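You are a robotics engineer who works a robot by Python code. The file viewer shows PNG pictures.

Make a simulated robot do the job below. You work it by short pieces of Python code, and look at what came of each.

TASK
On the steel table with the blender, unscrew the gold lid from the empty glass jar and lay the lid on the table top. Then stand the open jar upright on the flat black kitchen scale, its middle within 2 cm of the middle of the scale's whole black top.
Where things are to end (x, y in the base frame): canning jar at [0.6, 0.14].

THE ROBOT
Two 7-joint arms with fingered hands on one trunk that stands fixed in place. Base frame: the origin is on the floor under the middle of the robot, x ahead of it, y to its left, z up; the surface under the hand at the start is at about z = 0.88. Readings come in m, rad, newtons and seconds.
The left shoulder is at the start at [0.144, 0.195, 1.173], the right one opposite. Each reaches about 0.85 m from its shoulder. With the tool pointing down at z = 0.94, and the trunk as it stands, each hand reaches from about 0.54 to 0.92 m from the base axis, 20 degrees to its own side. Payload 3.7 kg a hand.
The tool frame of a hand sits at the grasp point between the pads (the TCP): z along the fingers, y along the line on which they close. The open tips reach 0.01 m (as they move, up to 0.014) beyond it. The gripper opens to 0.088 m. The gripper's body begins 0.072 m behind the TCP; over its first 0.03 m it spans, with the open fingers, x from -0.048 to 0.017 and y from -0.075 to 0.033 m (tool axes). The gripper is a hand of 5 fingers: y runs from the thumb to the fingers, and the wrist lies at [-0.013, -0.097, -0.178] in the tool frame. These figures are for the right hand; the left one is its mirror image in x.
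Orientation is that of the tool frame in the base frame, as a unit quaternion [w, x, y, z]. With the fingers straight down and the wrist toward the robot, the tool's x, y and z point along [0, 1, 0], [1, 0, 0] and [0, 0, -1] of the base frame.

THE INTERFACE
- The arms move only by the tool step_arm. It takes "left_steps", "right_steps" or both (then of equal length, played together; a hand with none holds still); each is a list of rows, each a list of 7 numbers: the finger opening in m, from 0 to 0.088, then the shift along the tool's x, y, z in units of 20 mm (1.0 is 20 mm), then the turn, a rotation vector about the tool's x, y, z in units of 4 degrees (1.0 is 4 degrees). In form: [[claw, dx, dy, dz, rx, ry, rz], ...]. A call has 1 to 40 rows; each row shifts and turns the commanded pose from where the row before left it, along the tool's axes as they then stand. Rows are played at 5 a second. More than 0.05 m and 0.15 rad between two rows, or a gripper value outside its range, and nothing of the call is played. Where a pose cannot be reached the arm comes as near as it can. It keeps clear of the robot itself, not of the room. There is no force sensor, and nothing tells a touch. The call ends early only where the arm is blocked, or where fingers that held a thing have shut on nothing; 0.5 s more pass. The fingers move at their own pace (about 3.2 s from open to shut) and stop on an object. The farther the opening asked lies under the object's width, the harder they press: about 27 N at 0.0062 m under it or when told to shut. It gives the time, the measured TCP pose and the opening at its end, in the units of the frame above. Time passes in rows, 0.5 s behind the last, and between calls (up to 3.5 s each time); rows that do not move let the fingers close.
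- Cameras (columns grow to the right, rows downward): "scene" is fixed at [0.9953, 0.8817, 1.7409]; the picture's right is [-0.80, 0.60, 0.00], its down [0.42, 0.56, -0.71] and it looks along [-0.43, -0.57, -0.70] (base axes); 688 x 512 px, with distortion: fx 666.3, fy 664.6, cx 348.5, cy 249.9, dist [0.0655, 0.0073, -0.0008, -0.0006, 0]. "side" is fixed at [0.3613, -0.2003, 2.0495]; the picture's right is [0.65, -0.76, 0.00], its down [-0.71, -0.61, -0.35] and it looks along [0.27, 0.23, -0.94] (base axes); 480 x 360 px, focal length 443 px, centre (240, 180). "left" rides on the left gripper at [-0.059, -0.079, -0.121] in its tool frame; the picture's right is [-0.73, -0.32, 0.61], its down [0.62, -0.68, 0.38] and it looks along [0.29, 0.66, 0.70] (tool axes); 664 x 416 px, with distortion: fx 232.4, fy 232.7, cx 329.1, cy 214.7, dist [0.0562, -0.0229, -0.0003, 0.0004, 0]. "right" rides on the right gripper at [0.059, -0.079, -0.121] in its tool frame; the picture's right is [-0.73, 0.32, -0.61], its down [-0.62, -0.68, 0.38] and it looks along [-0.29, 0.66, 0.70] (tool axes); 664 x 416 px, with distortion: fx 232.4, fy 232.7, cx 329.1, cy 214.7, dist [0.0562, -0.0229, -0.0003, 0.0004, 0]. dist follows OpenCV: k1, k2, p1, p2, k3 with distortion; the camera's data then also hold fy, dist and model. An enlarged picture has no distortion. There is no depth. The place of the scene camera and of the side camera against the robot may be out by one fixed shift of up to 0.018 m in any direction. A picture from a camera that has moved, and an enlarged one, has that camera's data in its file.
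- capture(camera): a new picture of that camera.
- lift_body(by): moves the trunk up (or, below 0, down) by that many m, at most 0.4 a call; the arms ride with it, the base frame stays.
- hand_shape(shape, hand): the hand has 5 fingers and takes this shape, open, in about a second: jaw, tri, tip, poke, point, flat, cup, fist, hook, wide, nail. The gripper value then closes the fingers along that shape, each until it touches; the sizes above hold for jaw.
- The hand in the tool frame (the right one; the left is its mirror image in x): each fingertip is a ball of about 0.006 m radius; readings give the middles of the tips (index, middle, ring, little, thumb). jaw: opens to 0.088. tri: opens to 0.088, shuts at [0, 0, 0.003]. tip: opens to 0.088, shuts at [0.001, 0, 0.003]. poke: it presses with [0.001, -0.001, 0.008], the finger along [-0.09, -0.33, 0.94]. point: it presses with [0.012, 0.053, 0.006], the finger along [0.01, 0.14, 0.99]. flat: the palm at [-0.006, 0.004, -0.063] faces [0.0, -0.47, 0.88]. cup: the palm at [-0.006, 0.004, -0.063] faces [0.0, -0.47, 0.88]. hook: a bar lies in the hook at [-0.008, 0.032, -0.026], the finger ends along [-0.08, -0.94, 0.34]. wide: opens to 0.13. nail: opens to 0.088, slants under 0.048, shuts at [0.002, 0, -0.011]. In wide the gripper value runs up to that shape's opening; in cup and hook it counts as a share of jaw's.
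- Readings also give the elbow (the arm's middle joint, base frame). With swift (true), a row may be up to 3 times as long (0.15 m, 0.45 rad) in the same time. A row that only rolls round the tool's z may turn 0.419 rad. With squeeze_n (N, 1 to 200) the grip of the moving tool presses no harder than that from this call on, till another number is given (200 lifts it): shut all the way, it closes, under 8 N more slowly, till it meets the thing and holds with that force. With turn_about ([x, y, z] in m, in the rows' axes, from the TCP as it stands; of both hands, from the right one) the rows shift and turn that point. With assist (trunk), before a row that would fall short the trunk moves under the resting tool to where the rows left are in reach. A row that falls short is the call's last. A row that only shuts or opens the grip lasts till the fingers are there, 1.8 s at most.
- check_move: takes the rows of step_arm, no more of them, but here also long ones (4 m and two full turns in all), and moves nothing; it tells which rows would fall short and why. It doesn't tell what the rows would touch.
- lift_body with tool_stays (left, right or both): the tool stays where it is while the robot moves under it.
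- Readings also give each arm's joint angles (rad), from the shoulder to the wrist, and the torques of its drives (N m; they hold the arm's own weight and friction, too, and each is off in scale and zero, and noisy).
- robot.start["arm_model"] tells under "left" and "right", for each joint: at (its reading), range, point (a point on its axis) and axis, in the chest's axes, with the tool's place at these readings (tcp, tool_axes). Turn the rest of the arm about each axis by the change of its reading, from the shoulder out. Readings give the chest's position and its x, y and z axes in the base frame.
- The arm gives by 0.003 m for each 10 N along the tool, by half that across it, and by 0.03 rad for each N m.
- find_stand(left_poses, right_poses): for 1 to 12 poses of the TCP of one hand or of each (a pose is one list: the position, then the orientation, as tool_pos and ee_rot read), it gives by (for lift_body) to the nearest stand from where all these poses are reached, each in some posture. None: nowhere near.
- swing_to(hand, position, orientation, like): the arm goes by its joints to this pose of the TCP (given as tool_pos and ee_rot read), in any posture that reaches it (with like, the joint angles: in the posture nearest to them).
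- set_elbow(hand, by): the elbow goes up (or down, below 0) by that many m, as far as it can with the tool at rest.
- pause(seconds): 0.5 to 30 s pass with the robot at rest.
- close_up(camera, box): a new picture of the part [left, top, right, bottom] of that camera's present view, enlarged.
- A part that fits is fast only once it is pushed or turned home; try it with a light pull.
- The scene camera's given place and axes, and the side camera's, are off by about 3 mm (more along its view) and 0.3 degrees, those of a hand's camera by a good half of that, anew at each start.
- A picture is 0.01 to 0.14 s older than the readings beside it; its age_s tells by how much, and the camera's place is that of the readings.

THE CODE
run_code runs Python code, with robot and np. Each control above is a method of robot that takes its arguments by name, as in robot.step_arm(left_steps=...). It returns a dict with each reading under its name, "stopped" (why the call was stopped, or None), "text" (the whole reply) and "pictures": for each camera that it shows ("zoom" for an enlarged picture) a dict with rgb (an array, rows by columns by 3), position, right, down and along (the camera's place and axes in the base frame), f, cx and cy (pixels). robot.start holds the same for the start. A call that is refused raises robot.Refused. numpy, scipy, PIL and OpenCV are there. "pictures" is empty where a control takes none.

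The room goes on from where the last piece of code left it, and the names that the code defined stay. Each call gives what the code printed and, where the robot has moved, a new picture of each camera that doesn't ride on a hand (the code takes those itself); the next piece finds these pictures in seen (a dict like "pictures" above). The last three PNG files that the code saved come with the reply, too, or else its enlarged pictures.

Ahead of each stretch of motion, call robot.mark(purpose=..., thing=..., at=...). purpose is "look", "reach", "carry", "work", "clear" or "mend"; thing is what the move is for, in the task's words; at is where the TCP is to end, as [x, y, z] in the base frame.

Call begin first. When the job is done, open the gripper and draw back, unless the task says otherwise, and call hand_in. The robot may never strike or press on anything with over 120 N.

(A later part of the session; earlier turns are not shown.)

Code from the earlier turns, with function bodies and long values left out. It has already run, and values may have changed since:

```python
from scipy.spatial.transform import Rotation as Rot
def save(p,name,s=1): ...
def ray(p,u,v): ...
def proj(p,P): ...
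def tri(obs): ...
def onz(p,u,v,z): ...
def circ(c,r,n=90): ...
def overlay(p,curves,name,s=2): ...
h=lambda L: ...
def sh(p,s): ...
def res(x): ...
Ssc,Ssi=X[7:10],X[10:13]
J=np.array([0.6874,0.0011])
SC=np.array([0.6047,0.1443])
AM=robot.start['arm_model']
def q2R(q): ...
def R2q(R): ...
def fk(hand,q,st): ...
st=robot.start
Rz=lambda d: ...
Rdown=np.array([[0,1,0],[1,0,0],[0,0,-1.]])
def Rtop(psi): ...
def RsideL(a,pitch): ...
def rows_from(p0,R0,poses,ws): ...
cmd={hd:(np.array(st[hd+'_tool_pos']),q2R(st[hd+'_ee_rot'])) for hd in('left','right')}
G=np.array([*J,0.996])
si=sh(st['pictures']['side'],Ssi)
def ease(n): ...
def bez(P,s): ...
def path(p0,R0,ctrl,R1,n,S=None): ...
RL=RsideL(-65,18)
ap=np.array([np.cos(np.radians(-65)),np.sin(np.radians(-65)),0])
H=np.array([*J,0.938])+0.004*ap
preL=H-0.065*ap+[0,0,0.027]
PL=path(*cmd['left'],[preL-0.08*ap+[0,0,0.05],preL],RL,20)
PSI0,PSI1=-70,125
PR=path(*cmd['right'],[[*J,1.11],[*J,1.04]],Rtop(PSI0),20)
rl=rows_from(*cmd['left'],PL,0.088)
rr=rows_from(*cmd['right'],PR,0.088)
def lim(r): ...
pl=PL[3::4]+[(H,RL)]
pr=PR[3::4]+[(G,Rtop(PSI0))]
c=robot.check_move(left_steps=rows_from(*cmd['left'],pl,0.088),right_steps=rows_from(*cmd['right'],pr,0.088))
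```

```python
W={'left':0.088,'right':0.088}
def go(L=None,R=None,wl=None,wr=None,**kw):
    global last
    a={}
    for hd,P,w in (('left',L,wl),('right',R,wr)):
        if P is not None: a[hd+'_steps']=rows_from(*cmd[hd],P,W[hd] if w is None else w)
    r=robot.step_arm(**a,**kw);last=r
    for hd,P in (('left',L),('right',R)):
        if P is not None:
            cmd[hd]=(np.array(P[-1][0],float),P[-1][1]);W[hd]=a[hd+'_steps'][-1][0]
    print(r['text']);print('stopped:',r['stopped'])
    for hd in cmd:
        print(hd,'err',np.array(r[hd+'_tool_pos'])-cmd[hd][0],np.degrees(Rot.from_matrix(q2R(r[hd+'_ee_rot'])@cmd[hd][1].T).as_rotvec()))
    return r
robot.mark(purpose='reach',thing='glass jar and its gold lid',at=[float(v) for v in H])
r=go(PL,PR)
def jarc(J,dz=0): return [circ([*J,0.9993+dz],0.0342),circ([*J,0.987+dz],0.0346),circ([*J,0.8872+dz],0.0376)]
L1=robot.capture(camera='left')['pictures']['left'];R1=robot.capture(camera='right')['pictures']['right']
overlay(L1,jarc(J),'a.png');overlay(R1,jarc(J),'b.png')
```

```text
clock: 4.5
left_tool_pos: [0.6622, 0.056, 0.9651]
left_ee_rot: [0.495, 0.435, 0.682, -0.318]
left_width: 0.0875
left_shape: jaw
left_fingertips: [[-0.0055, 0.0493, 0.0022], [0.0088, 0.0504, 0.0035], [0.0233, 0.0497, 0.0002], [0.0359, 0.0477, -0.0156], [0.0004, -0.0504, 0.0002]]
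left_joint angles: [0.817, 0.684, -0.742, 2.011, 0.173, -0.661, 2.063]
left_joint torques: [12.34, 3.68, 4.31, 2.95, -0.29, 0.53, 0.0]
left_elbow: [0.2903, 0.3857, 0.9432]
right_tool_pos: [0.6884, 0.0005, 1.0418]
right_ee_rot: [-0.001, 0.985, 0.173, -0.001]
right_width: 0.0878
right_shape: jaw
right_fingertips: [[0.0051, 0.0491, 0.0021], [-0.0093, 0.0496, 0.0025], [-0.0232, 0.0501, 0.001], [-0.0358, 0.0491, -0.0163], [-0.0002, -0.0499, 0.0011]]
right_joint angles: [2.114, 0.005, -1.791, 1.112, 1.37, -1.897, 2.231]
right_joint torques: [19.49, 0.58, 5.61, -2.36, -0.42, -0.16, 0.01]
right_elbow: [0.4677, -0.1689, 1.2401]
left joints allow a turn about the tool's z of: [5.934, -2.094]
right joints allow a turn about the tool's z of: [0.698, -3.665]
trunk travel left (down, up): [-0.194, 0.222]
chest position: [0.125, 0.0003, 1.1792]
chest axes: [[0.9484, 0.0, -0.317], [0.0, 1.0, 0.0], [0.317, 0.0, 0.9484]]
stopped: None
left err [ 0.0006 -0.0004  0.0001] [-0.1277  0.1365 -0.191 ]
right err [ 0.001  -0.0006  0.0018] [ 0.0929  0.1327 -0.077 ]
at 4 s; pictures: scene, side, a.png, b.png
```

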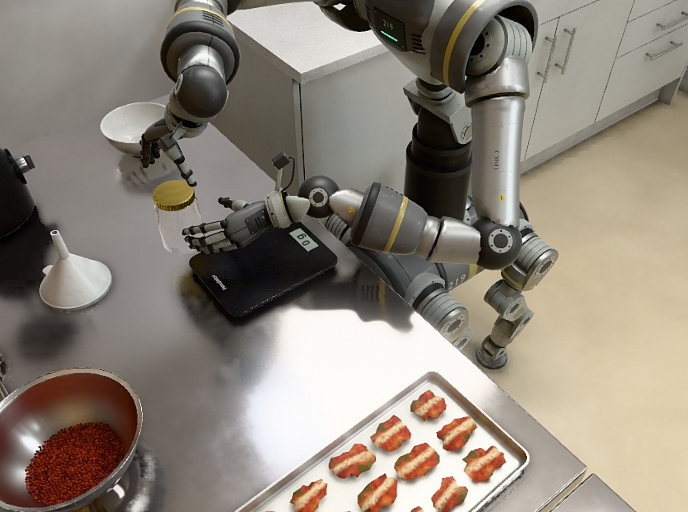

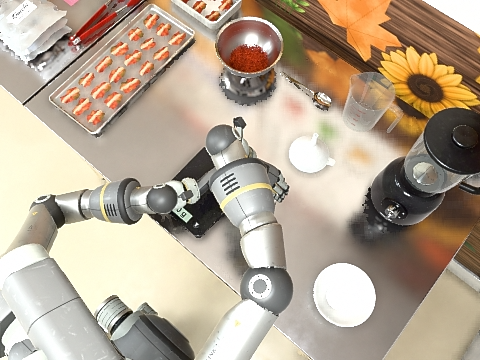

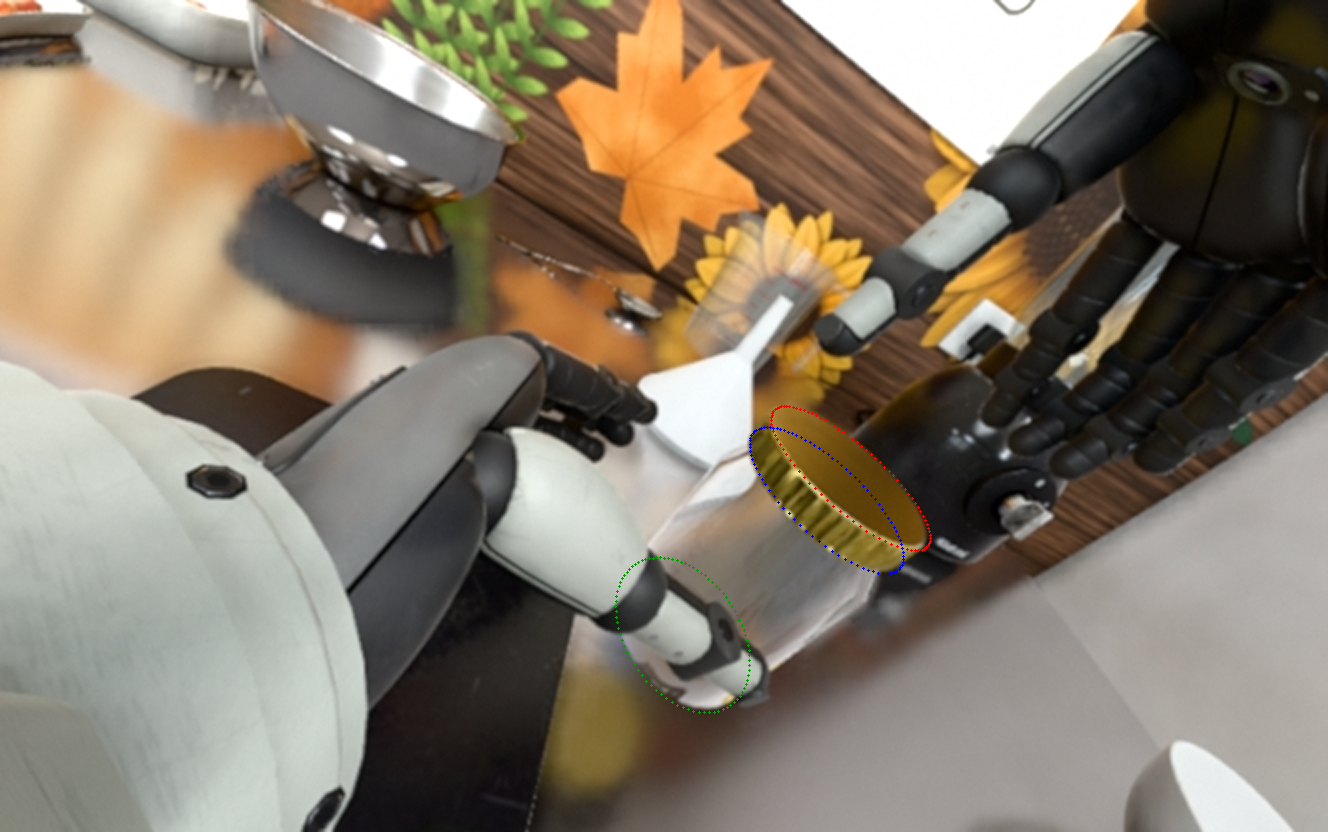

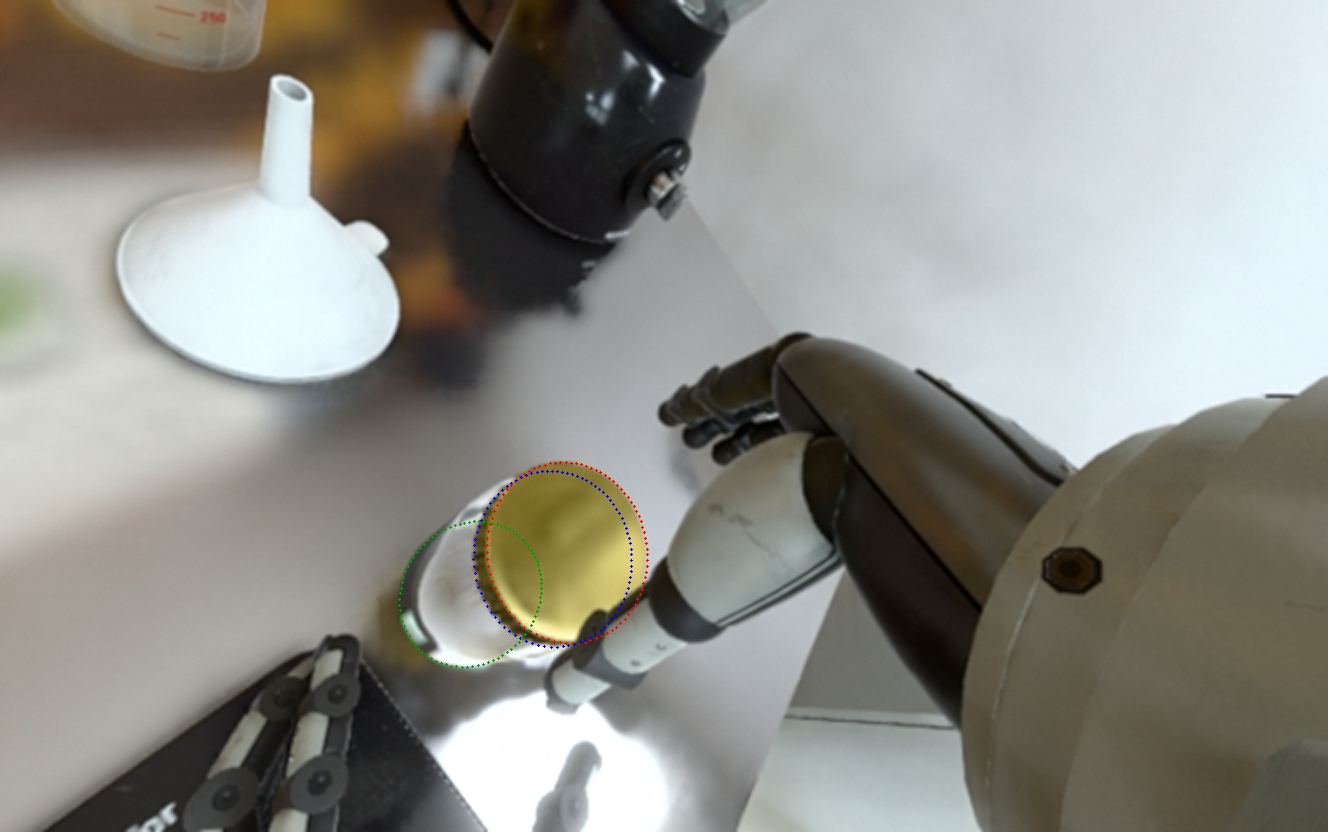

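```python
def lidpose(psi,z,c=None):
    R=Rtop(psi);c=J if c is None else c
    return (np.array([c[0],c[1],z])+0.003*R[:,0],R)
PL=path(*cmd['left'],[H-0.02*ap+[0,0,0.006],H],RL,9)
p,Rr=lidpose(PSI0,0.997)
PR=path(*cmd['right'],[p+[0,0,.015],p],Rr,9)
robot.mark(purpose='reach',thing='glass jar',at=[float(v) for v in H])
r=go(PL+[PL[-1]]*2,PR+[PR[-1]]*2,wl=[0.088]*9+[0.06]*2)
L1=robot.capture(camera='left')['pictures']['left'];R1=robot.capture(camera='right')['pictures']['right']
overlay(L1,jarc(J),'a.png');overlay(R1,jarc(J),'b.png')
zz=robot.close_up(camera='scene',box=[115,140,265,280])['pictures']['zoom'];overlay(sh(zz,Ssc),jarc(J),'c.png',1.5)
```

```text
clock: 8.1
left_tool_pos: [0.6885, -0.0039, 0.9379]
left_ee_rot: [0.495, 0.435, 0.682, -0.317]
left_width: 0.0695
left_shape: jaw
left_fingertips: [[-0.0045, 0.0421, 0.0028], [0.0097, 0.0421, 0.003], [0.0234, 0.0408, 0.0002], [0.0358, 0.0382, -0.0108], [-0.0005, -0.0391, 0.0037]]
left_joint angles: [0.859, 0.482, -0.799, 1.836, 0.061, -0.653, 2.046]
left_joint torques: [13.07, 1.41, 3.7, 3.33, -0.32, 0.43, 0.04]
left_elbow: [0.3195, 0.3278, 0.9216]
right_tool_pos: [0.6902, 0.002, 0.9974]
right_ee_rot: [-0.001, 0.985, 0.173, -0.001]
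right_width: 0.0878
right_shape: jaw
right_fingertips: [[0.0051, 0.0491, 0.0021], [-0.0093, 0.0496, 0.0025], [-0.0232, 0.0501, 0.001], [-0.0358, 0.0491, -0.0163], [-0.0002, -0.0499, 0.0011]]
right_joint angles: [2.04, 0.002, -1.812, 1.11, 1.325, -1.852, 2.262]
right_joint torques: [20.31, 0.77, 5.68, -1.43, -0.37, -0.28, 0.06]
right_elbow: [0.475, -0.1667, 1.2132]
left joints allow a turn about the tool's z of: [5.76, -2.443]
right joints allow a turn about the tool's z of: [0.698, -3.491]
trunk travel left (down, up): [-0.194, 0.222]
chest position: [0.1253, 0.0003, 1.1788]
chest axes: [[0.948, 0.0, -0.3181], [0.0, 1.0, 0.0], [0.3181, 0.0, 0.948]]
stopped: None
left err [-0.0006 -0.0014 -0.0001] [-0.0496  0.0868 -0.1343]
right err [-0.     -0.0001  0.0004] [ 0.0929  0.1327 -0.077 ]
at 8 s; pictures: scene, side, a.png, b.png, c.png
```

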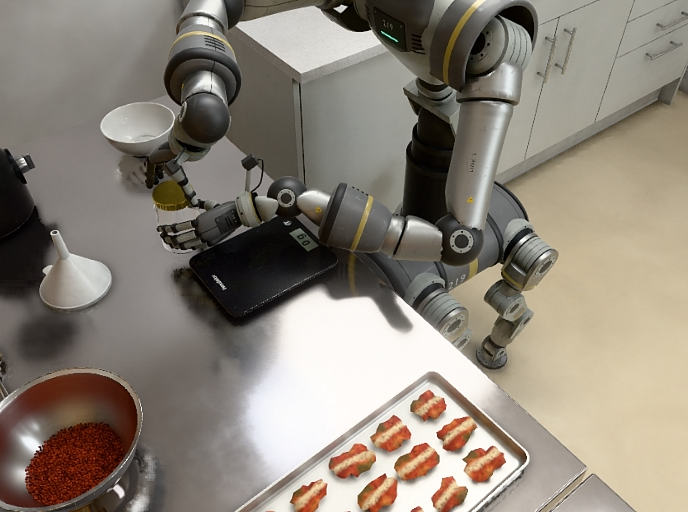

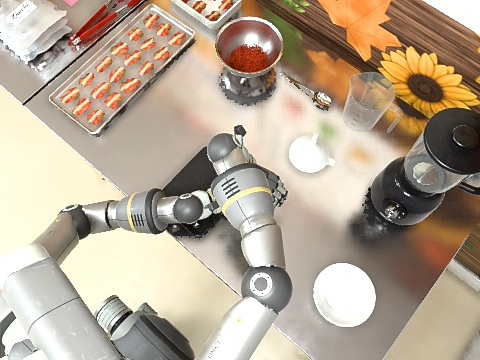

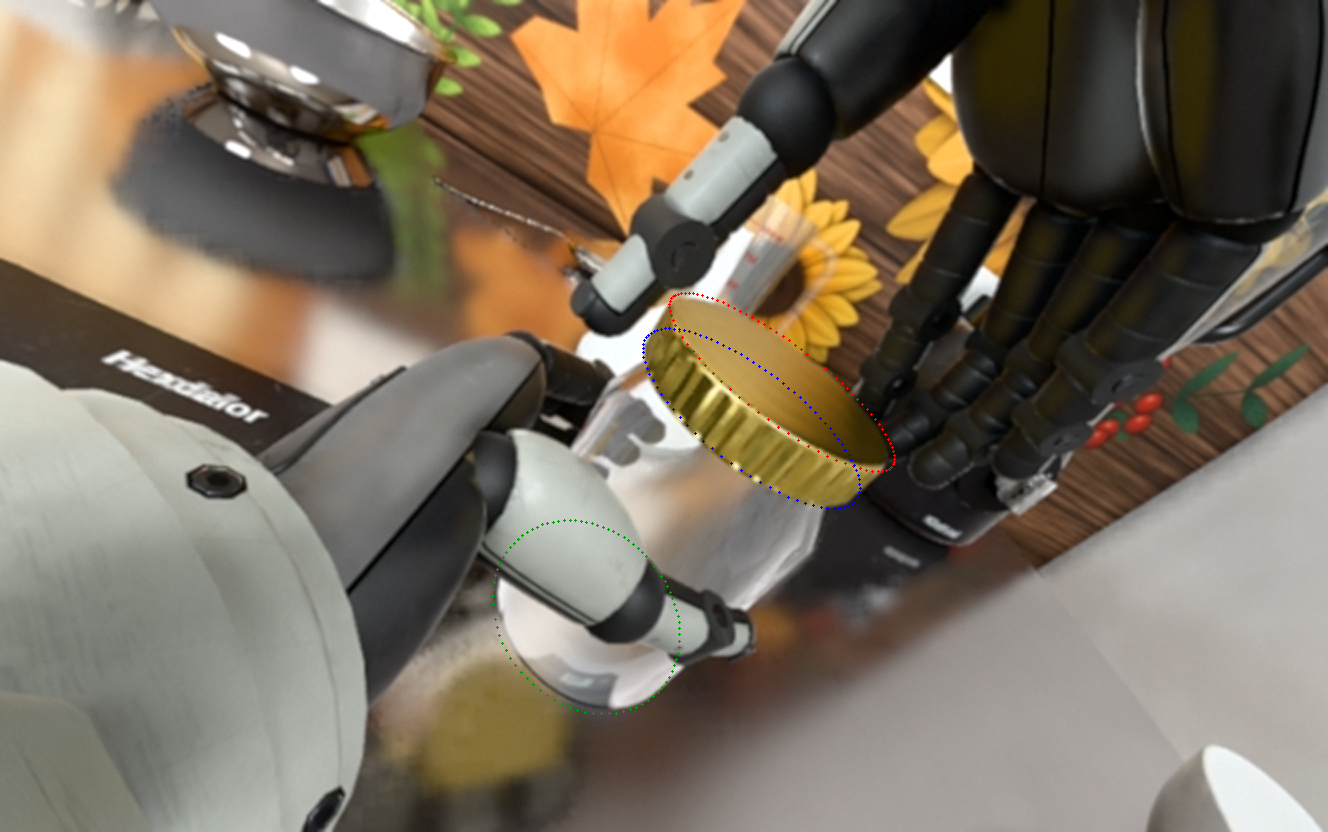

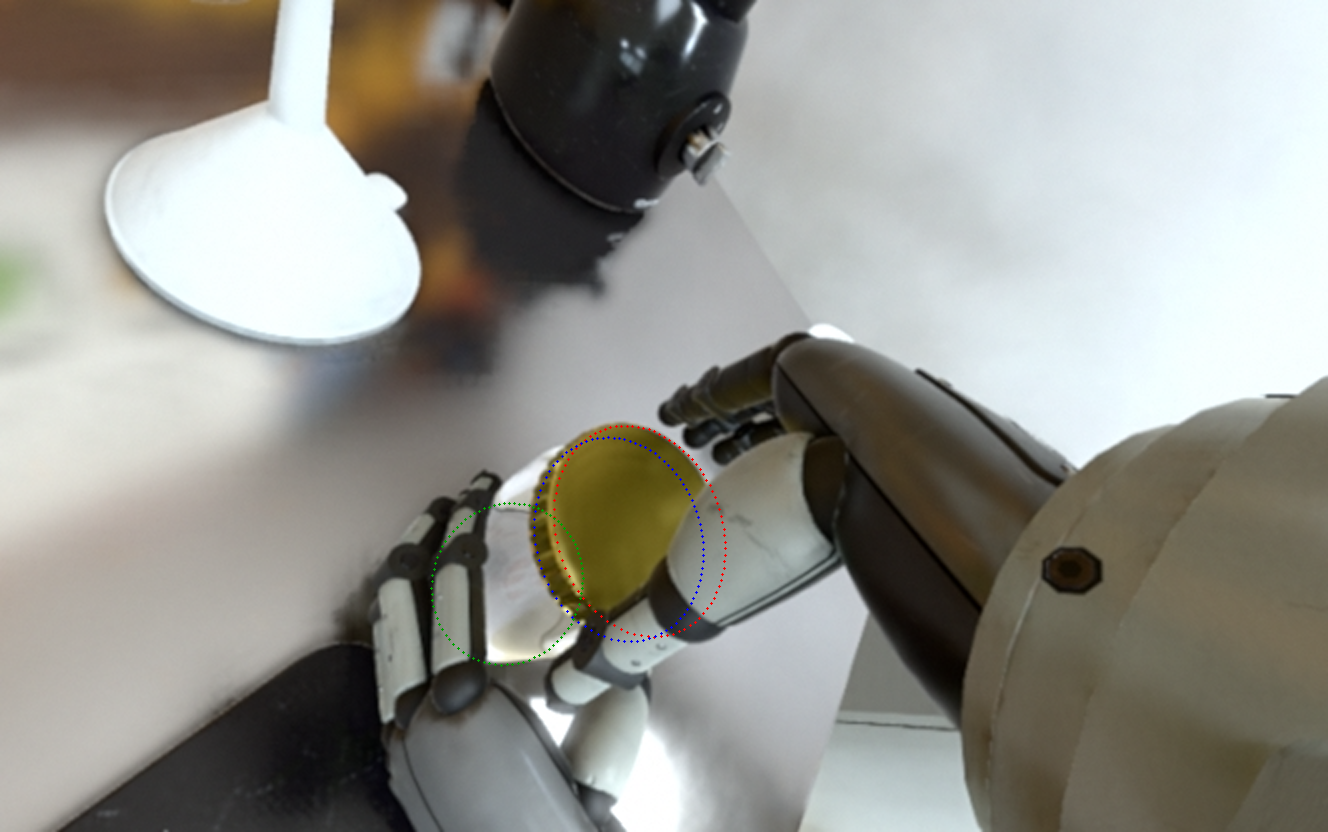

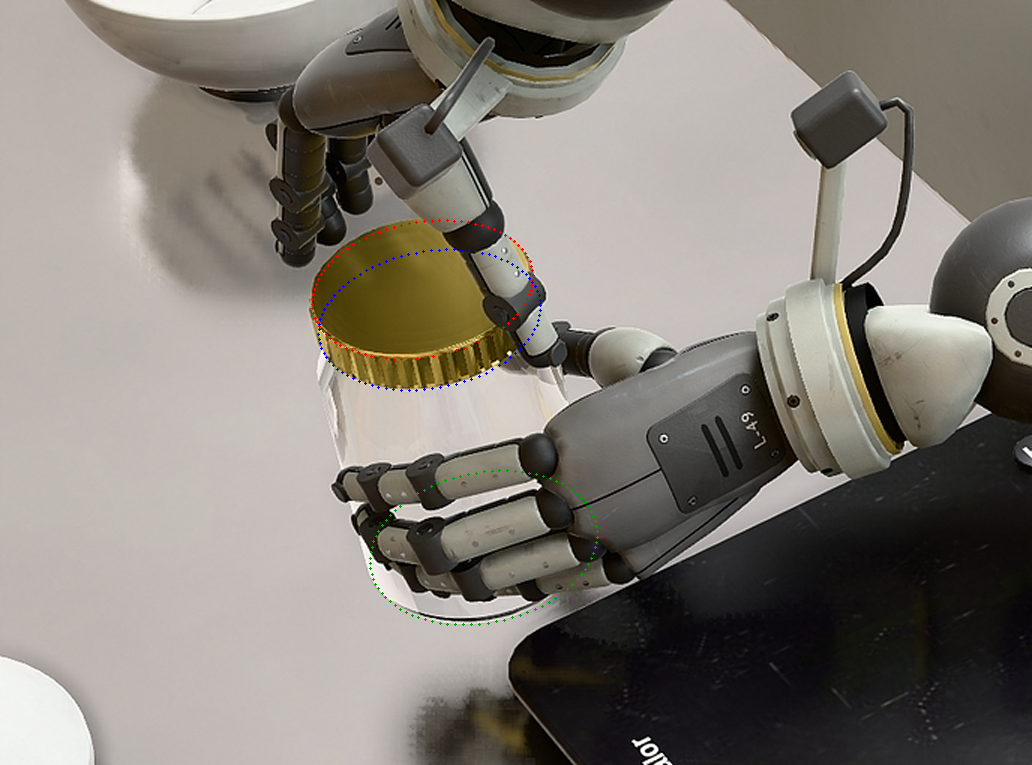

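```python
robot.mark(purpose='reach',thing='gold lid',at=[float(v) for v in cmd['right'][0]])
r=go(None,[cmd['right']]*2,wr=0.052)
def look(dz=0,ov=True,c=None):
    global L1,R1,zz
    cs=jarc(J if c is None else c,dz) if ov else []
    L1=robot.close_up(camera='left',box=[240,120,500,290])['pictures']['zoom'];R1=robot.close_up(camera='right',box=[190,180,420,360])['pictures']['zoom']
    overlay(L1,cs,'a.png',1.5);overlay(R1,cs,'b.png',1.5)
    zz=robot.close_up(camera='scene',box=[120,150,245,270])['pictures']['zoom'];overlay(sh(zz,Ssc),cs,'c.png',1.5)
look()
Lref=L1;Zref=zz
```

```text
clock: 9.7
left_tool_pos: [0.689, -0.0043, 0.9378]
left_ee_rot: [0.495, 0.434, 0.683, -0.316]
left_width: 0.0688
left_shape: jaw
left_fingertips: [[-0.0045, 0.0421, 0.0028], [0.0097, 0.0421, 0.003], [0.0234, 0.0408, 0.0002], [0.0358, 0.0382, -0.0108], [-0.0005, -0.0391, 0.0037]]
left_joint angles: [0.86, 0.48, -0.799, 1.834, 0.061, -0.654, 2.046]
left_joint torques: [12.83, 0.83, 3.82, 3.18, -0.39, 0.51, -0.03]
left_elbow: [0.3195, 0.3278, 0.9216]
right_tool_pos: [0.6903, 0.0024, 0.9974]
right_ee_rot: [-0.001, 0.985, 0.173, -0.001]
right_width: 0.0669
right_shape: jaw
right_fingertips: [[0.0053, 0.0402, 0.004], [-0.0088, 0.0402, 0.0033], [-0.0225, 0.0346, 0.0002], [-0.0359, 0.0338, -0.0096], [-0.0001, -0.0364, 0.0034]]
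right_joint angles: [2.04, 0.0, -1.81, 1.108, 1.326, -1.852, 2.26]
right_joint torques: [20.39, 2.08, 5.19, -2.04, -0.78, -0.32, 0.04]
right_elbow: [0.475, -0.1667, 1.2132]
right joints allow a turn about the tool's z of: [0.698, -3.491]
trunk travel left (down, up): [-0.194, 0.222]
chest position: [0.1253, 0.0003, 1.1789]
chest axes: [[0.9481, 0.0, -0.3181], [0.0, 1.0, 0.0], [0.3181, 0.0, 0.9481]]
stopped: None
left err [-0.0001 -0.0018 -0.0002] [0.008  0.13   0.0506]
right err [0.0001 0.0003 0.0004] [ 0.0929  0.1327 -0.077 ]
at 10 s; pictures: scene, side, a.png, b.png, c.png
```

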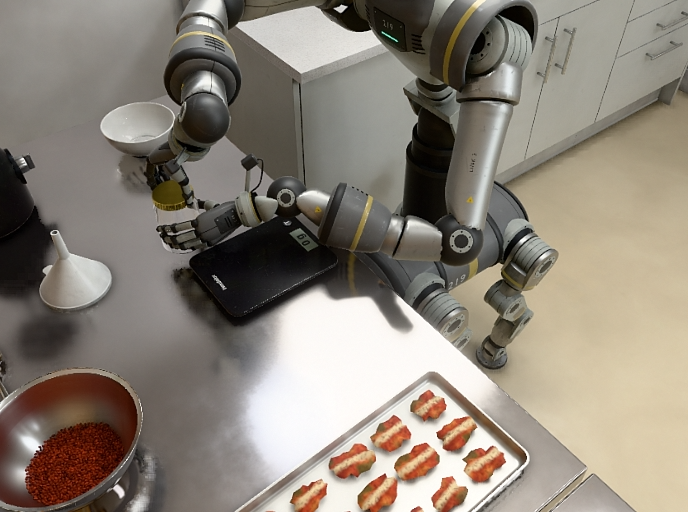

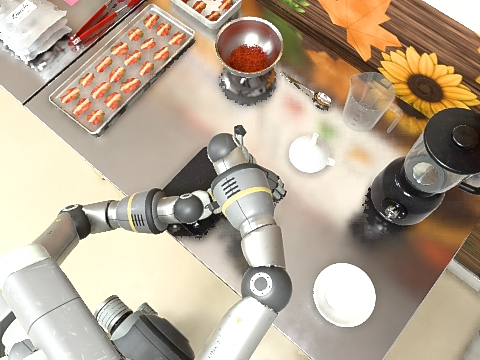

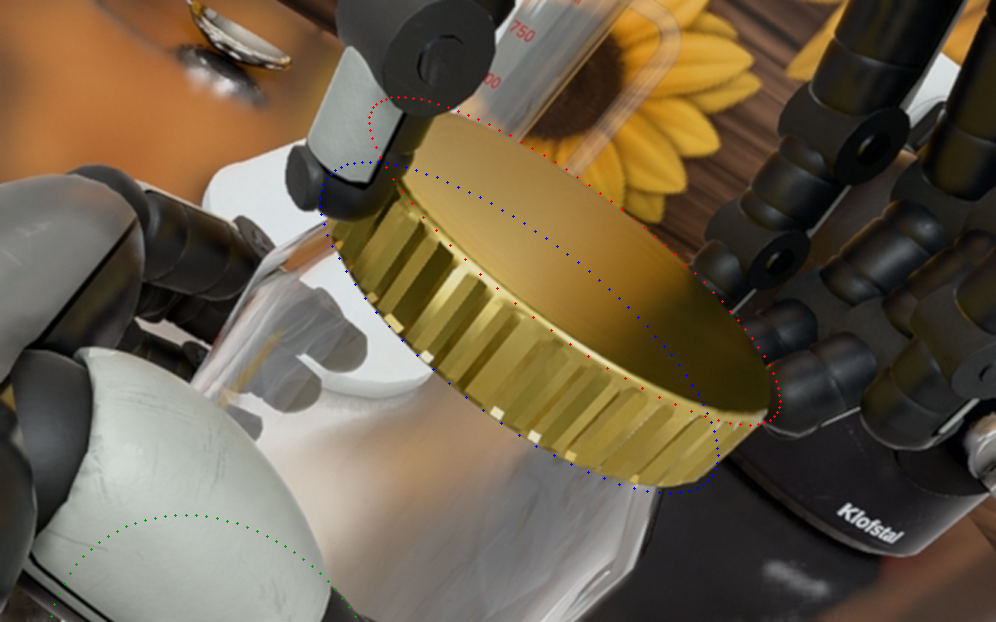

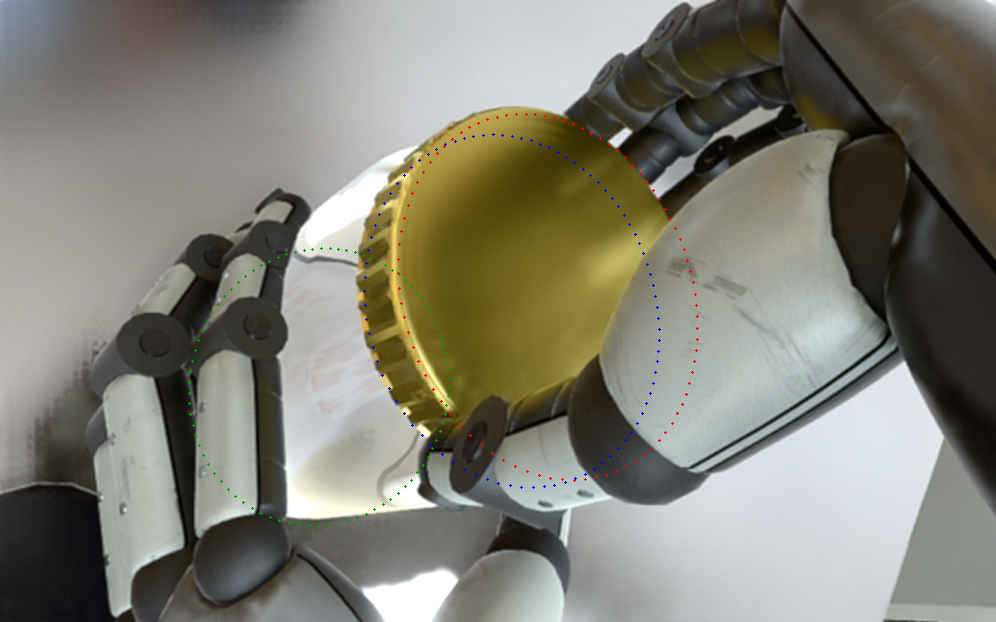

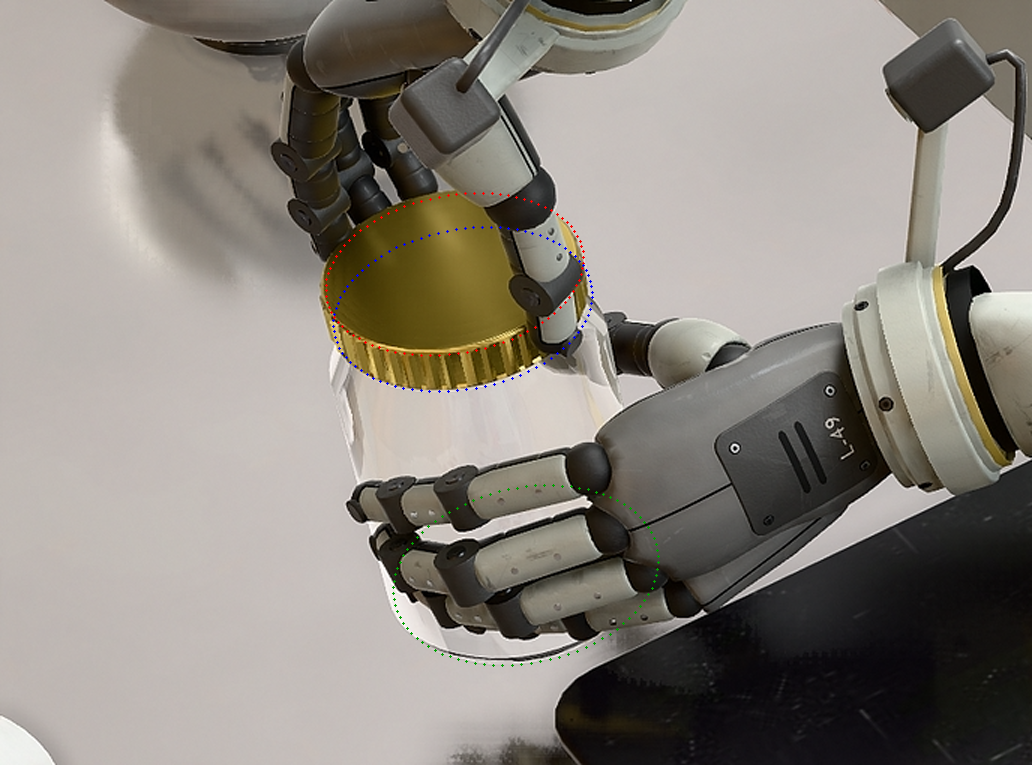

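```python
AX=np.array([0.688,0.0004,0])
def trap(n,k=3):
    v=np.minimum(1,np.minimum((np.arange(n)+1)/(k+1),(n-np.arange(n))/(k+1)));return np.cumsum(v)/v.sum()
def turn(pose,deg,rise,n,k=3):
    p0,R0=pose
    return [(AX+Rz(deg*s)@(p0-AX)+[0,0,rise*s],Rz(deg*s)@R0) for s in trap(n,k)]
P=turn(cmd['right'],195,0.0015,27)
print(lim(rows_from(*cmd['right'],P,0.052)))
robot.mark(purpose='work',thing='gold lid',at=[float(v) for v in P[-1][0]])
r=go(None,P)
look()
```

```text
(np.float64(0.0004032089073622995), np.float64(0.1418080017245398))
clock: 15.5
left_tool_pos: [0.6885, -0.0036, 0.9381]
left_ee_rot: [0.496, 0.434, 0.683, -0.316]
left_width: 0.0688
left_shape: jaw
left_fingertips: [[-0.005, 0.0411, 0.0027], [0.01, 0.041, 0.0027], [0.0234, 0.0408, 0.0002], [0.0358, 0.0382, -0.0108], [0.0005, -0.039, 0.0033]]
left_joint angles: [0.859, 0.482, -0.796, 1.841, 0.059, -0.658, 2.046]
left_joint torques: [13.11, 0.22, 3.34, 2.92, -0.2, 0.51, 0.01]
left_elbow: [0.3172, 0.3315, 0.9191]
right_tool_pos: [0.686, -0.0017, 1.0004]
right_ee_rot: [0.0, -0.299, 0.954, 0.002]
right_width: 0.0626
right_shape: jaw
right_fingertips: [[0.0054, 0.0365, 0.0042], [-0.0088, 0.0378, 0.0033], [-0.0229, 0.0336, 0.0004], [-0.0359, 0.0338, -0.0096], [0.0004, -0.0371, 0.0029]]
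right_joint angles: [1.864, 0.157, -1.456, 0.735, 2.119, -1.63, -1.567]
right_joint torques: [22.66, -1.37, 5.31, 1.11, 0.99, -0.02, 0.05]
right_elbow: [0.4794, -0.2187, 1.1665]
right joints allow a turn about the tool's z of: [4.189, -0.175]
trunk travel left (down, up): [-0.194, 0.222]
chest position: [0.1272, 0.0005, 1.1791]
chest axes: [[0.9475, 0.0, -0.3196], [0.0, 1.0, 0.0], [0.3196, 0.0, 0.9475]]
stopped: None
left err [-0.0006 -0.0011  0.0001] [-0.0418  0.0517  0.0867]
right err [-0.0003  0.0001  0.0019] [ 0.2186  0.0689 -0.1962]
at 15 s; pictures: scene, side, a.png, b.png, c.png
```

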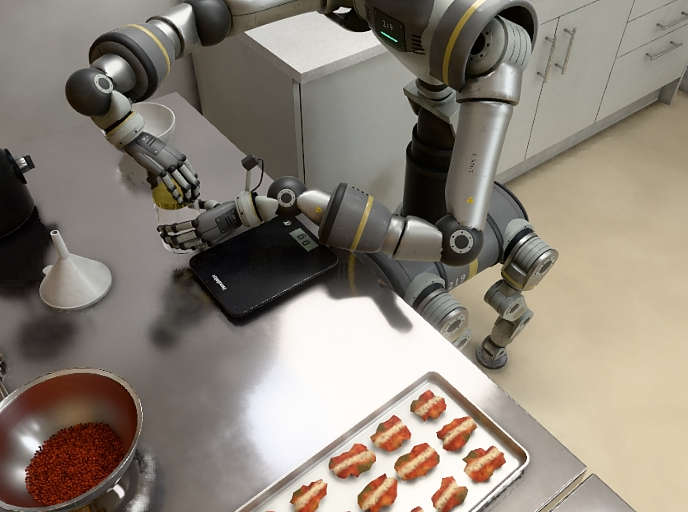

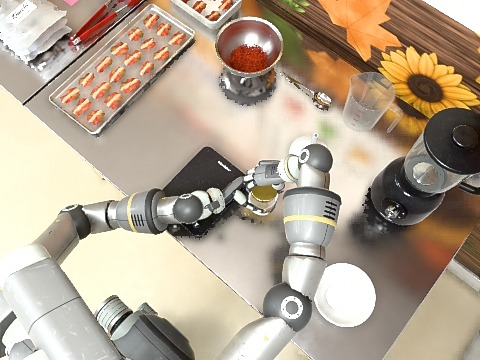

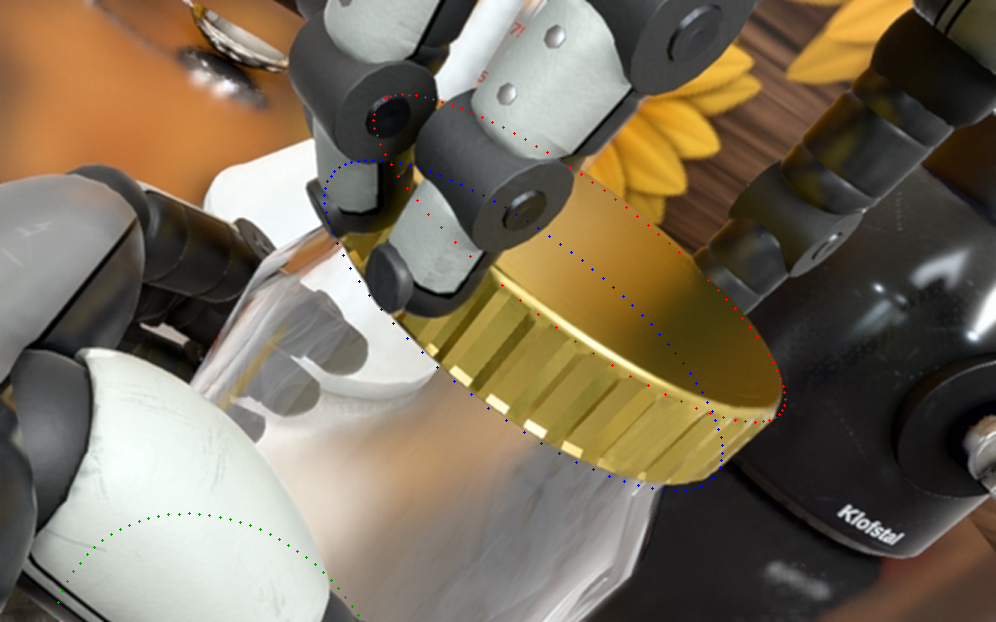

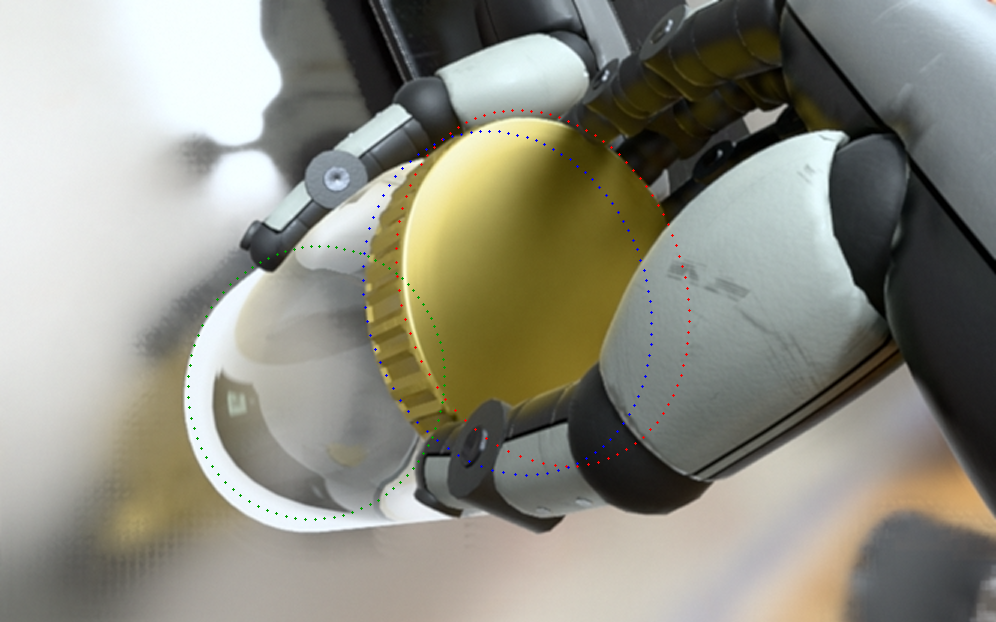

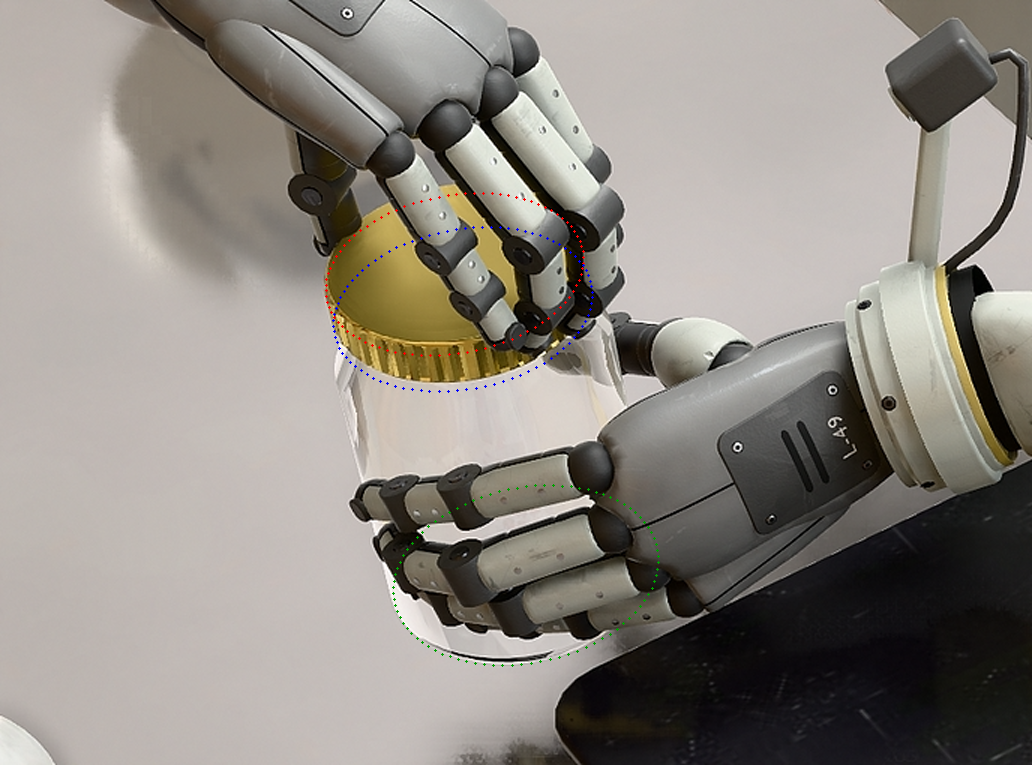

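```python
AX=np.array([0.6875,0.0007,0])
def regrip(psi_from,psi_to,z):
    p0,R0=cmd['right'];R1_=Rtop(psi_to);p1=AX+[0,0,z]+0.0025*R1_[:,0]-0.0005*R1_[:,1]
    tot=abs(psi_to-psi_from);m=int(np.ceil((tot-24)/13))
    d=np.cumsum([4,8]+[(tot-24)/m]*m+[8,4])
    f=[.25,.5]+[.5]*m+[.75,1]
    P=[(p0,R0)]+[(p0+(p1-p0)*s,Rtop(psi_from-a)) for a,s in zip(d,f)]
    w=[0.086]*len(P)
    return P+[P[-1]]*2,w+[0.052]*2
P,w=regrip(125,-70,0.9976)
_rf=rows_from
def rows_from(*a): return [[round(v,6)+0.0 for v in row] for row in _rf(*a)]
robot.mark(purpose='reach',thing='gold lid',at=[float(v) for v in P[-1][0]])
r=go(None,P,wr=w)
look()
```

```text
clock: 22.8
left_tool_pos: [0.689, -0.0043, 0.9379]
left_ee_rot: [0.495, 0.435, 0.683, -0.316]
left_width: 0.0688
left_shape: jaw
left_fingertips: [[-0.0057, 0.0424, 0.0036], [0.0088, 0.0409, 0.0041], [0.0234, 0.0408, 0.0002], [0.0358, 0.0382, -0.0108], [0.0005, -0.039, 0.0033]]
left_joint angles: [0.859, 0.48, -0.799, 1.833, 0.063, -0.653, 2.044]
left_joint torques: [13.01, 1.53, 3.42, 3.42, -0.23, 0.53, 0.0]
left_elbow: [0.3177, 0.3295, 0.9213]
right_tool_pos: [0.6893, 0.0025, 0.9981]
right_ee_rot: [-0.003, 0.984, 0.175, 0.0]
right_width: 0.0559
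right_shape: jaw
right_fingertips: [[0.005, 0.0393, 0.0035], [-0.0108, 0.0397, 0.0028], [-0.0239, 0.0345, -0.0001], [-0.0359, 0.0363, -0.0097], [-0.0005, -0.035, 0.0027]]
right_joint angles: [2.072, -0.005, -1.864, 1.119, 1.381, -1.815, 2.272]
right_joint torques: [21.31, 1.87, 5.4, -2.1, -0.64, -0.33, 0.08]
right_elbow: [0.4723, -0.1648, 1.2219]
right joints allow a turn about the tool's z of: [0.698, -3.665]
trunk travel left (down, up): [-0.194, 0.222]
chest position: [0.1253, 0.0008, 1.1783]
chest axes: [[0.9484, 0.0, -0.3172], [0.0, 1.0, 0.0], [0.3172, 0.0, 0.9484]]
stopped: None
left err [-0.0001 -0.0018 -0.0001] [ 0.0648  0.0937 -0.0276]
right err [-0.0004  0.0005  0.0005] [0.3387 0.0597 0.1687]
at 23 s; pictures: scene, side, a.png, b.png, c.png
```

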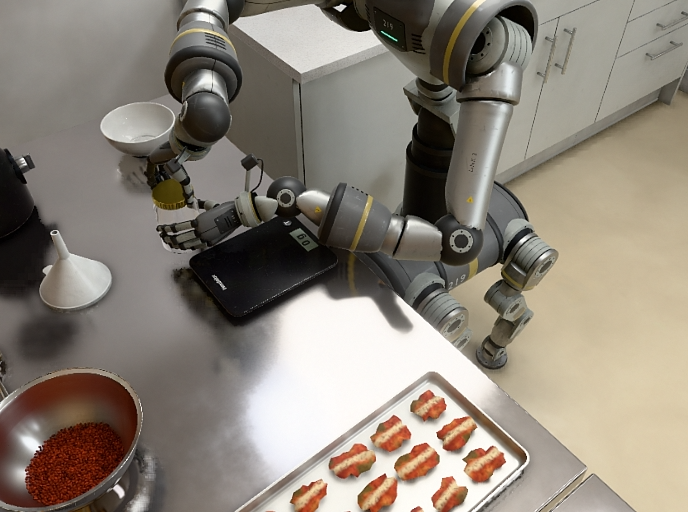

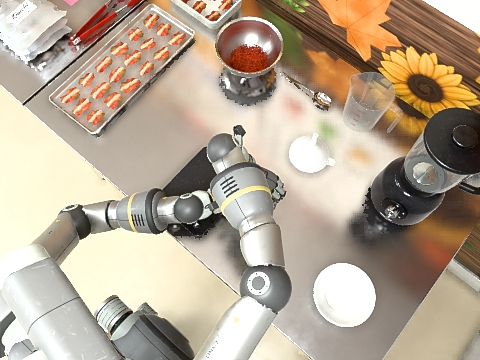

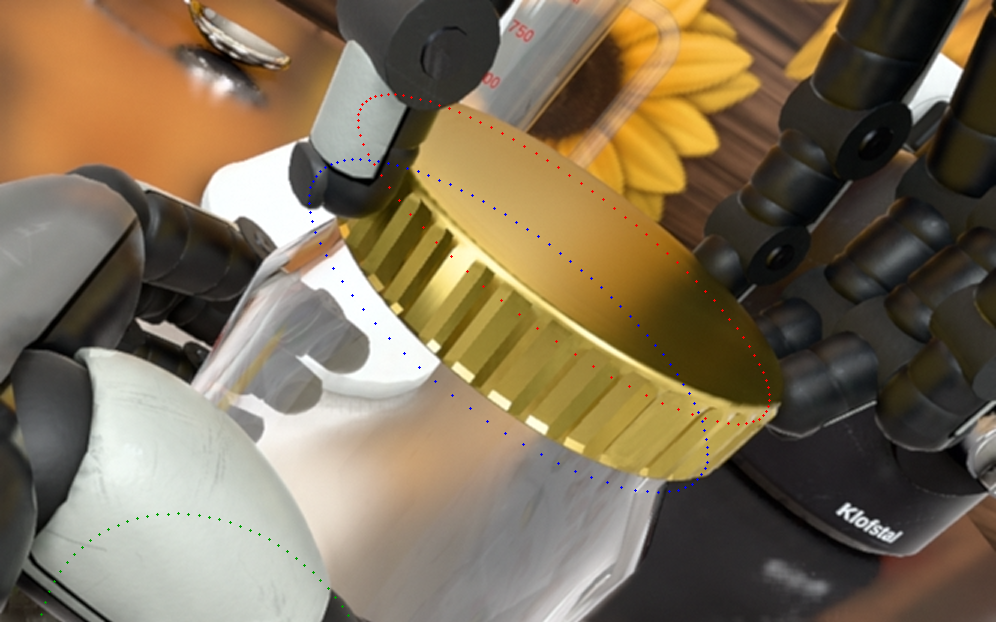

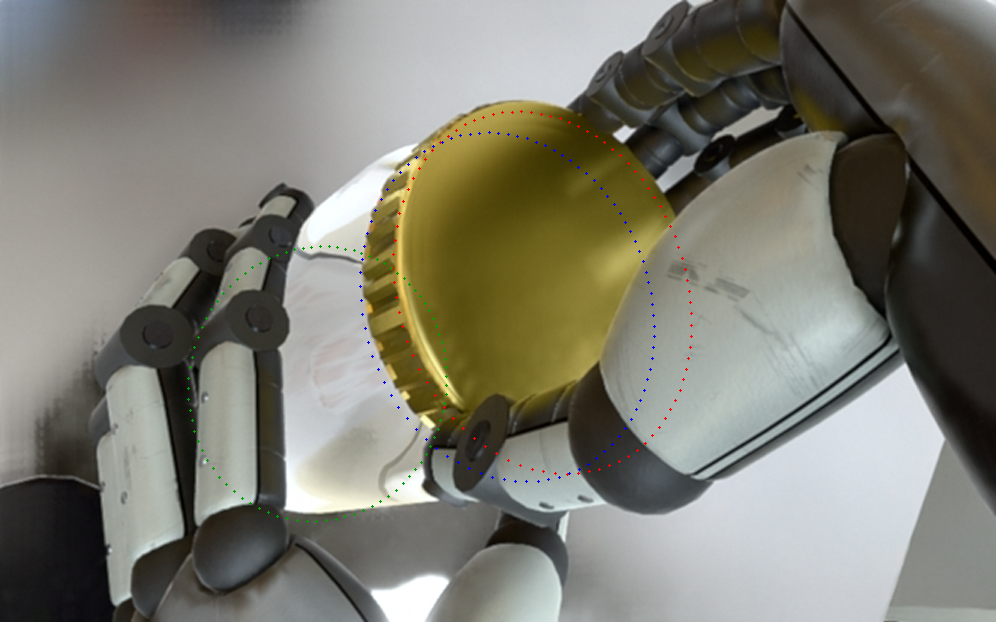

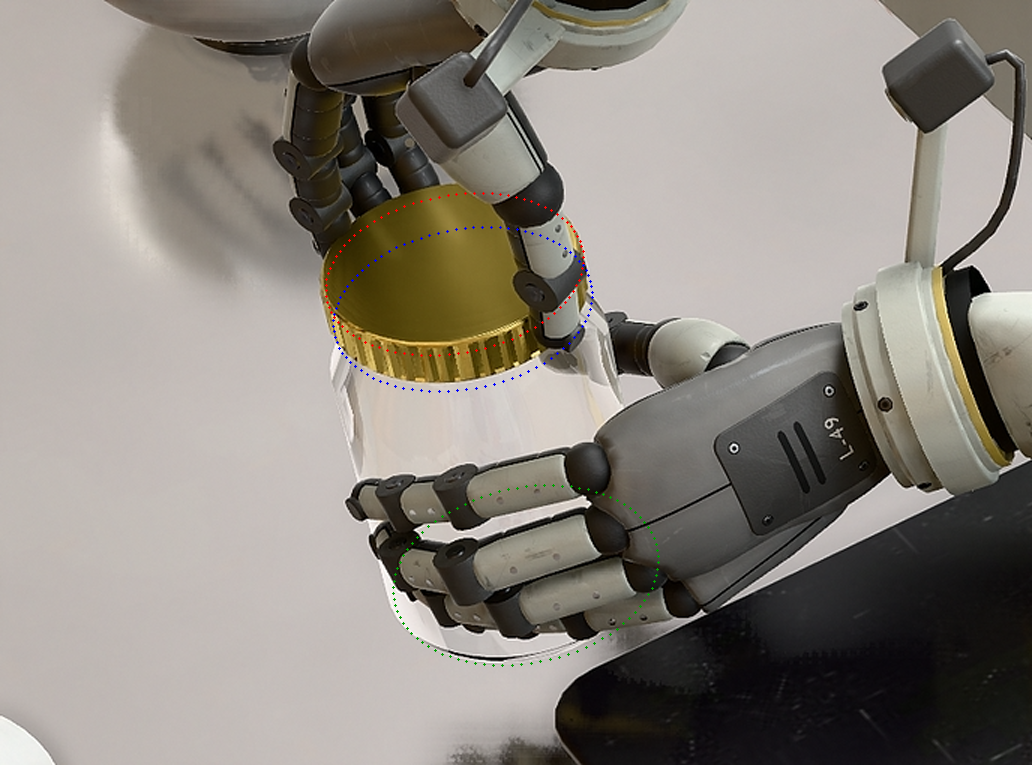

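```python
Lref2=L1;Zref2=zz
AX=np.array([0.6877,0.0005,0])
P=turn(cmd['right'],125,0.0034,18,2)
print(lim(rows_from(*cmd['right'],P,0.048)))
robot.mark(purpose='work',thing='gold lid',at=[float(v) for v in P[-1][0]])
r=go(None,P,wr=0.048)
look()
```

```text
(np.float64(0.0004012062980562493), np.float64(0.136353847812057))
clock: 26.9
left_tool_pos: [0.6885, -0.0034, 0.9383]
left_ee_rot: [0.496, 0.434, 0.682, -0.317]
left_width: 0.0673
left_shape: jaw
left_fingertips: [[-0.0057, 0.0424, 0.0036], [0.0092, 0.0424, 0.0031], [0.0232, 0.0417, -0.0002], [0.0358, 0.0382, -0.0108], [0.0001, -0.0394, 0.0031]]
left_joint angles: [0.859, 0.483, -0.796, 1.84, 0.063, -0.656, 2.046]
left_joint torques: [11.49, 0.34, 2.98, 3.62, -0.21, 0.56, -0.08]
left_elbow: [0.3172, 0.3286, 0.9215]
right_tool_pos: [0.6867, 0.0019, 1.0022]
right_ee_rot: [0.001, 0.301, 0.954, 0.001]
right_width: 0.0545
right_shape: jaw
right_fingertips: [[0.005, 0.0393, 0.0035], [-0.0108, 0.0397, 0.0028], [-0.0241, 0.0341, 0.001], [-0.0358, 0.0357, -0.0101], [0.0017, -0.0351, 0.0027]]
right_joint angles: [2.025, 0.494, -1.738, 1.51, 1.656, -0.826, 0.054]
right_joint torques: [19.04, -1.89, 8.18, -0.17, 0.4, 0.83, 0.1]
right_elbow: [0.4525, -0.3252, 1.2076]
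right joints allow a turn about the tool's z of: [2.967, -1.396]
trunk travel left (down, up): [-0.194, 0.222]
chest position: [0.1256, -0.0006, 1.1784]
chest axes: [[0.9476, 0.0, -0.3194], [0.0, 1.0, 0.0], [0.3194, 0.0, 0.9476]]
stopped: None
left err [-0.0006 -0.0009  0.0003] [-0.1562  0.0448 -0.0199]
right err [0.0014 0.0007 0.0012] [ 0.0748 -0.1437 -0.0224]
at 27 s; pictures: scene, side, a.png, b.png, c.png
```

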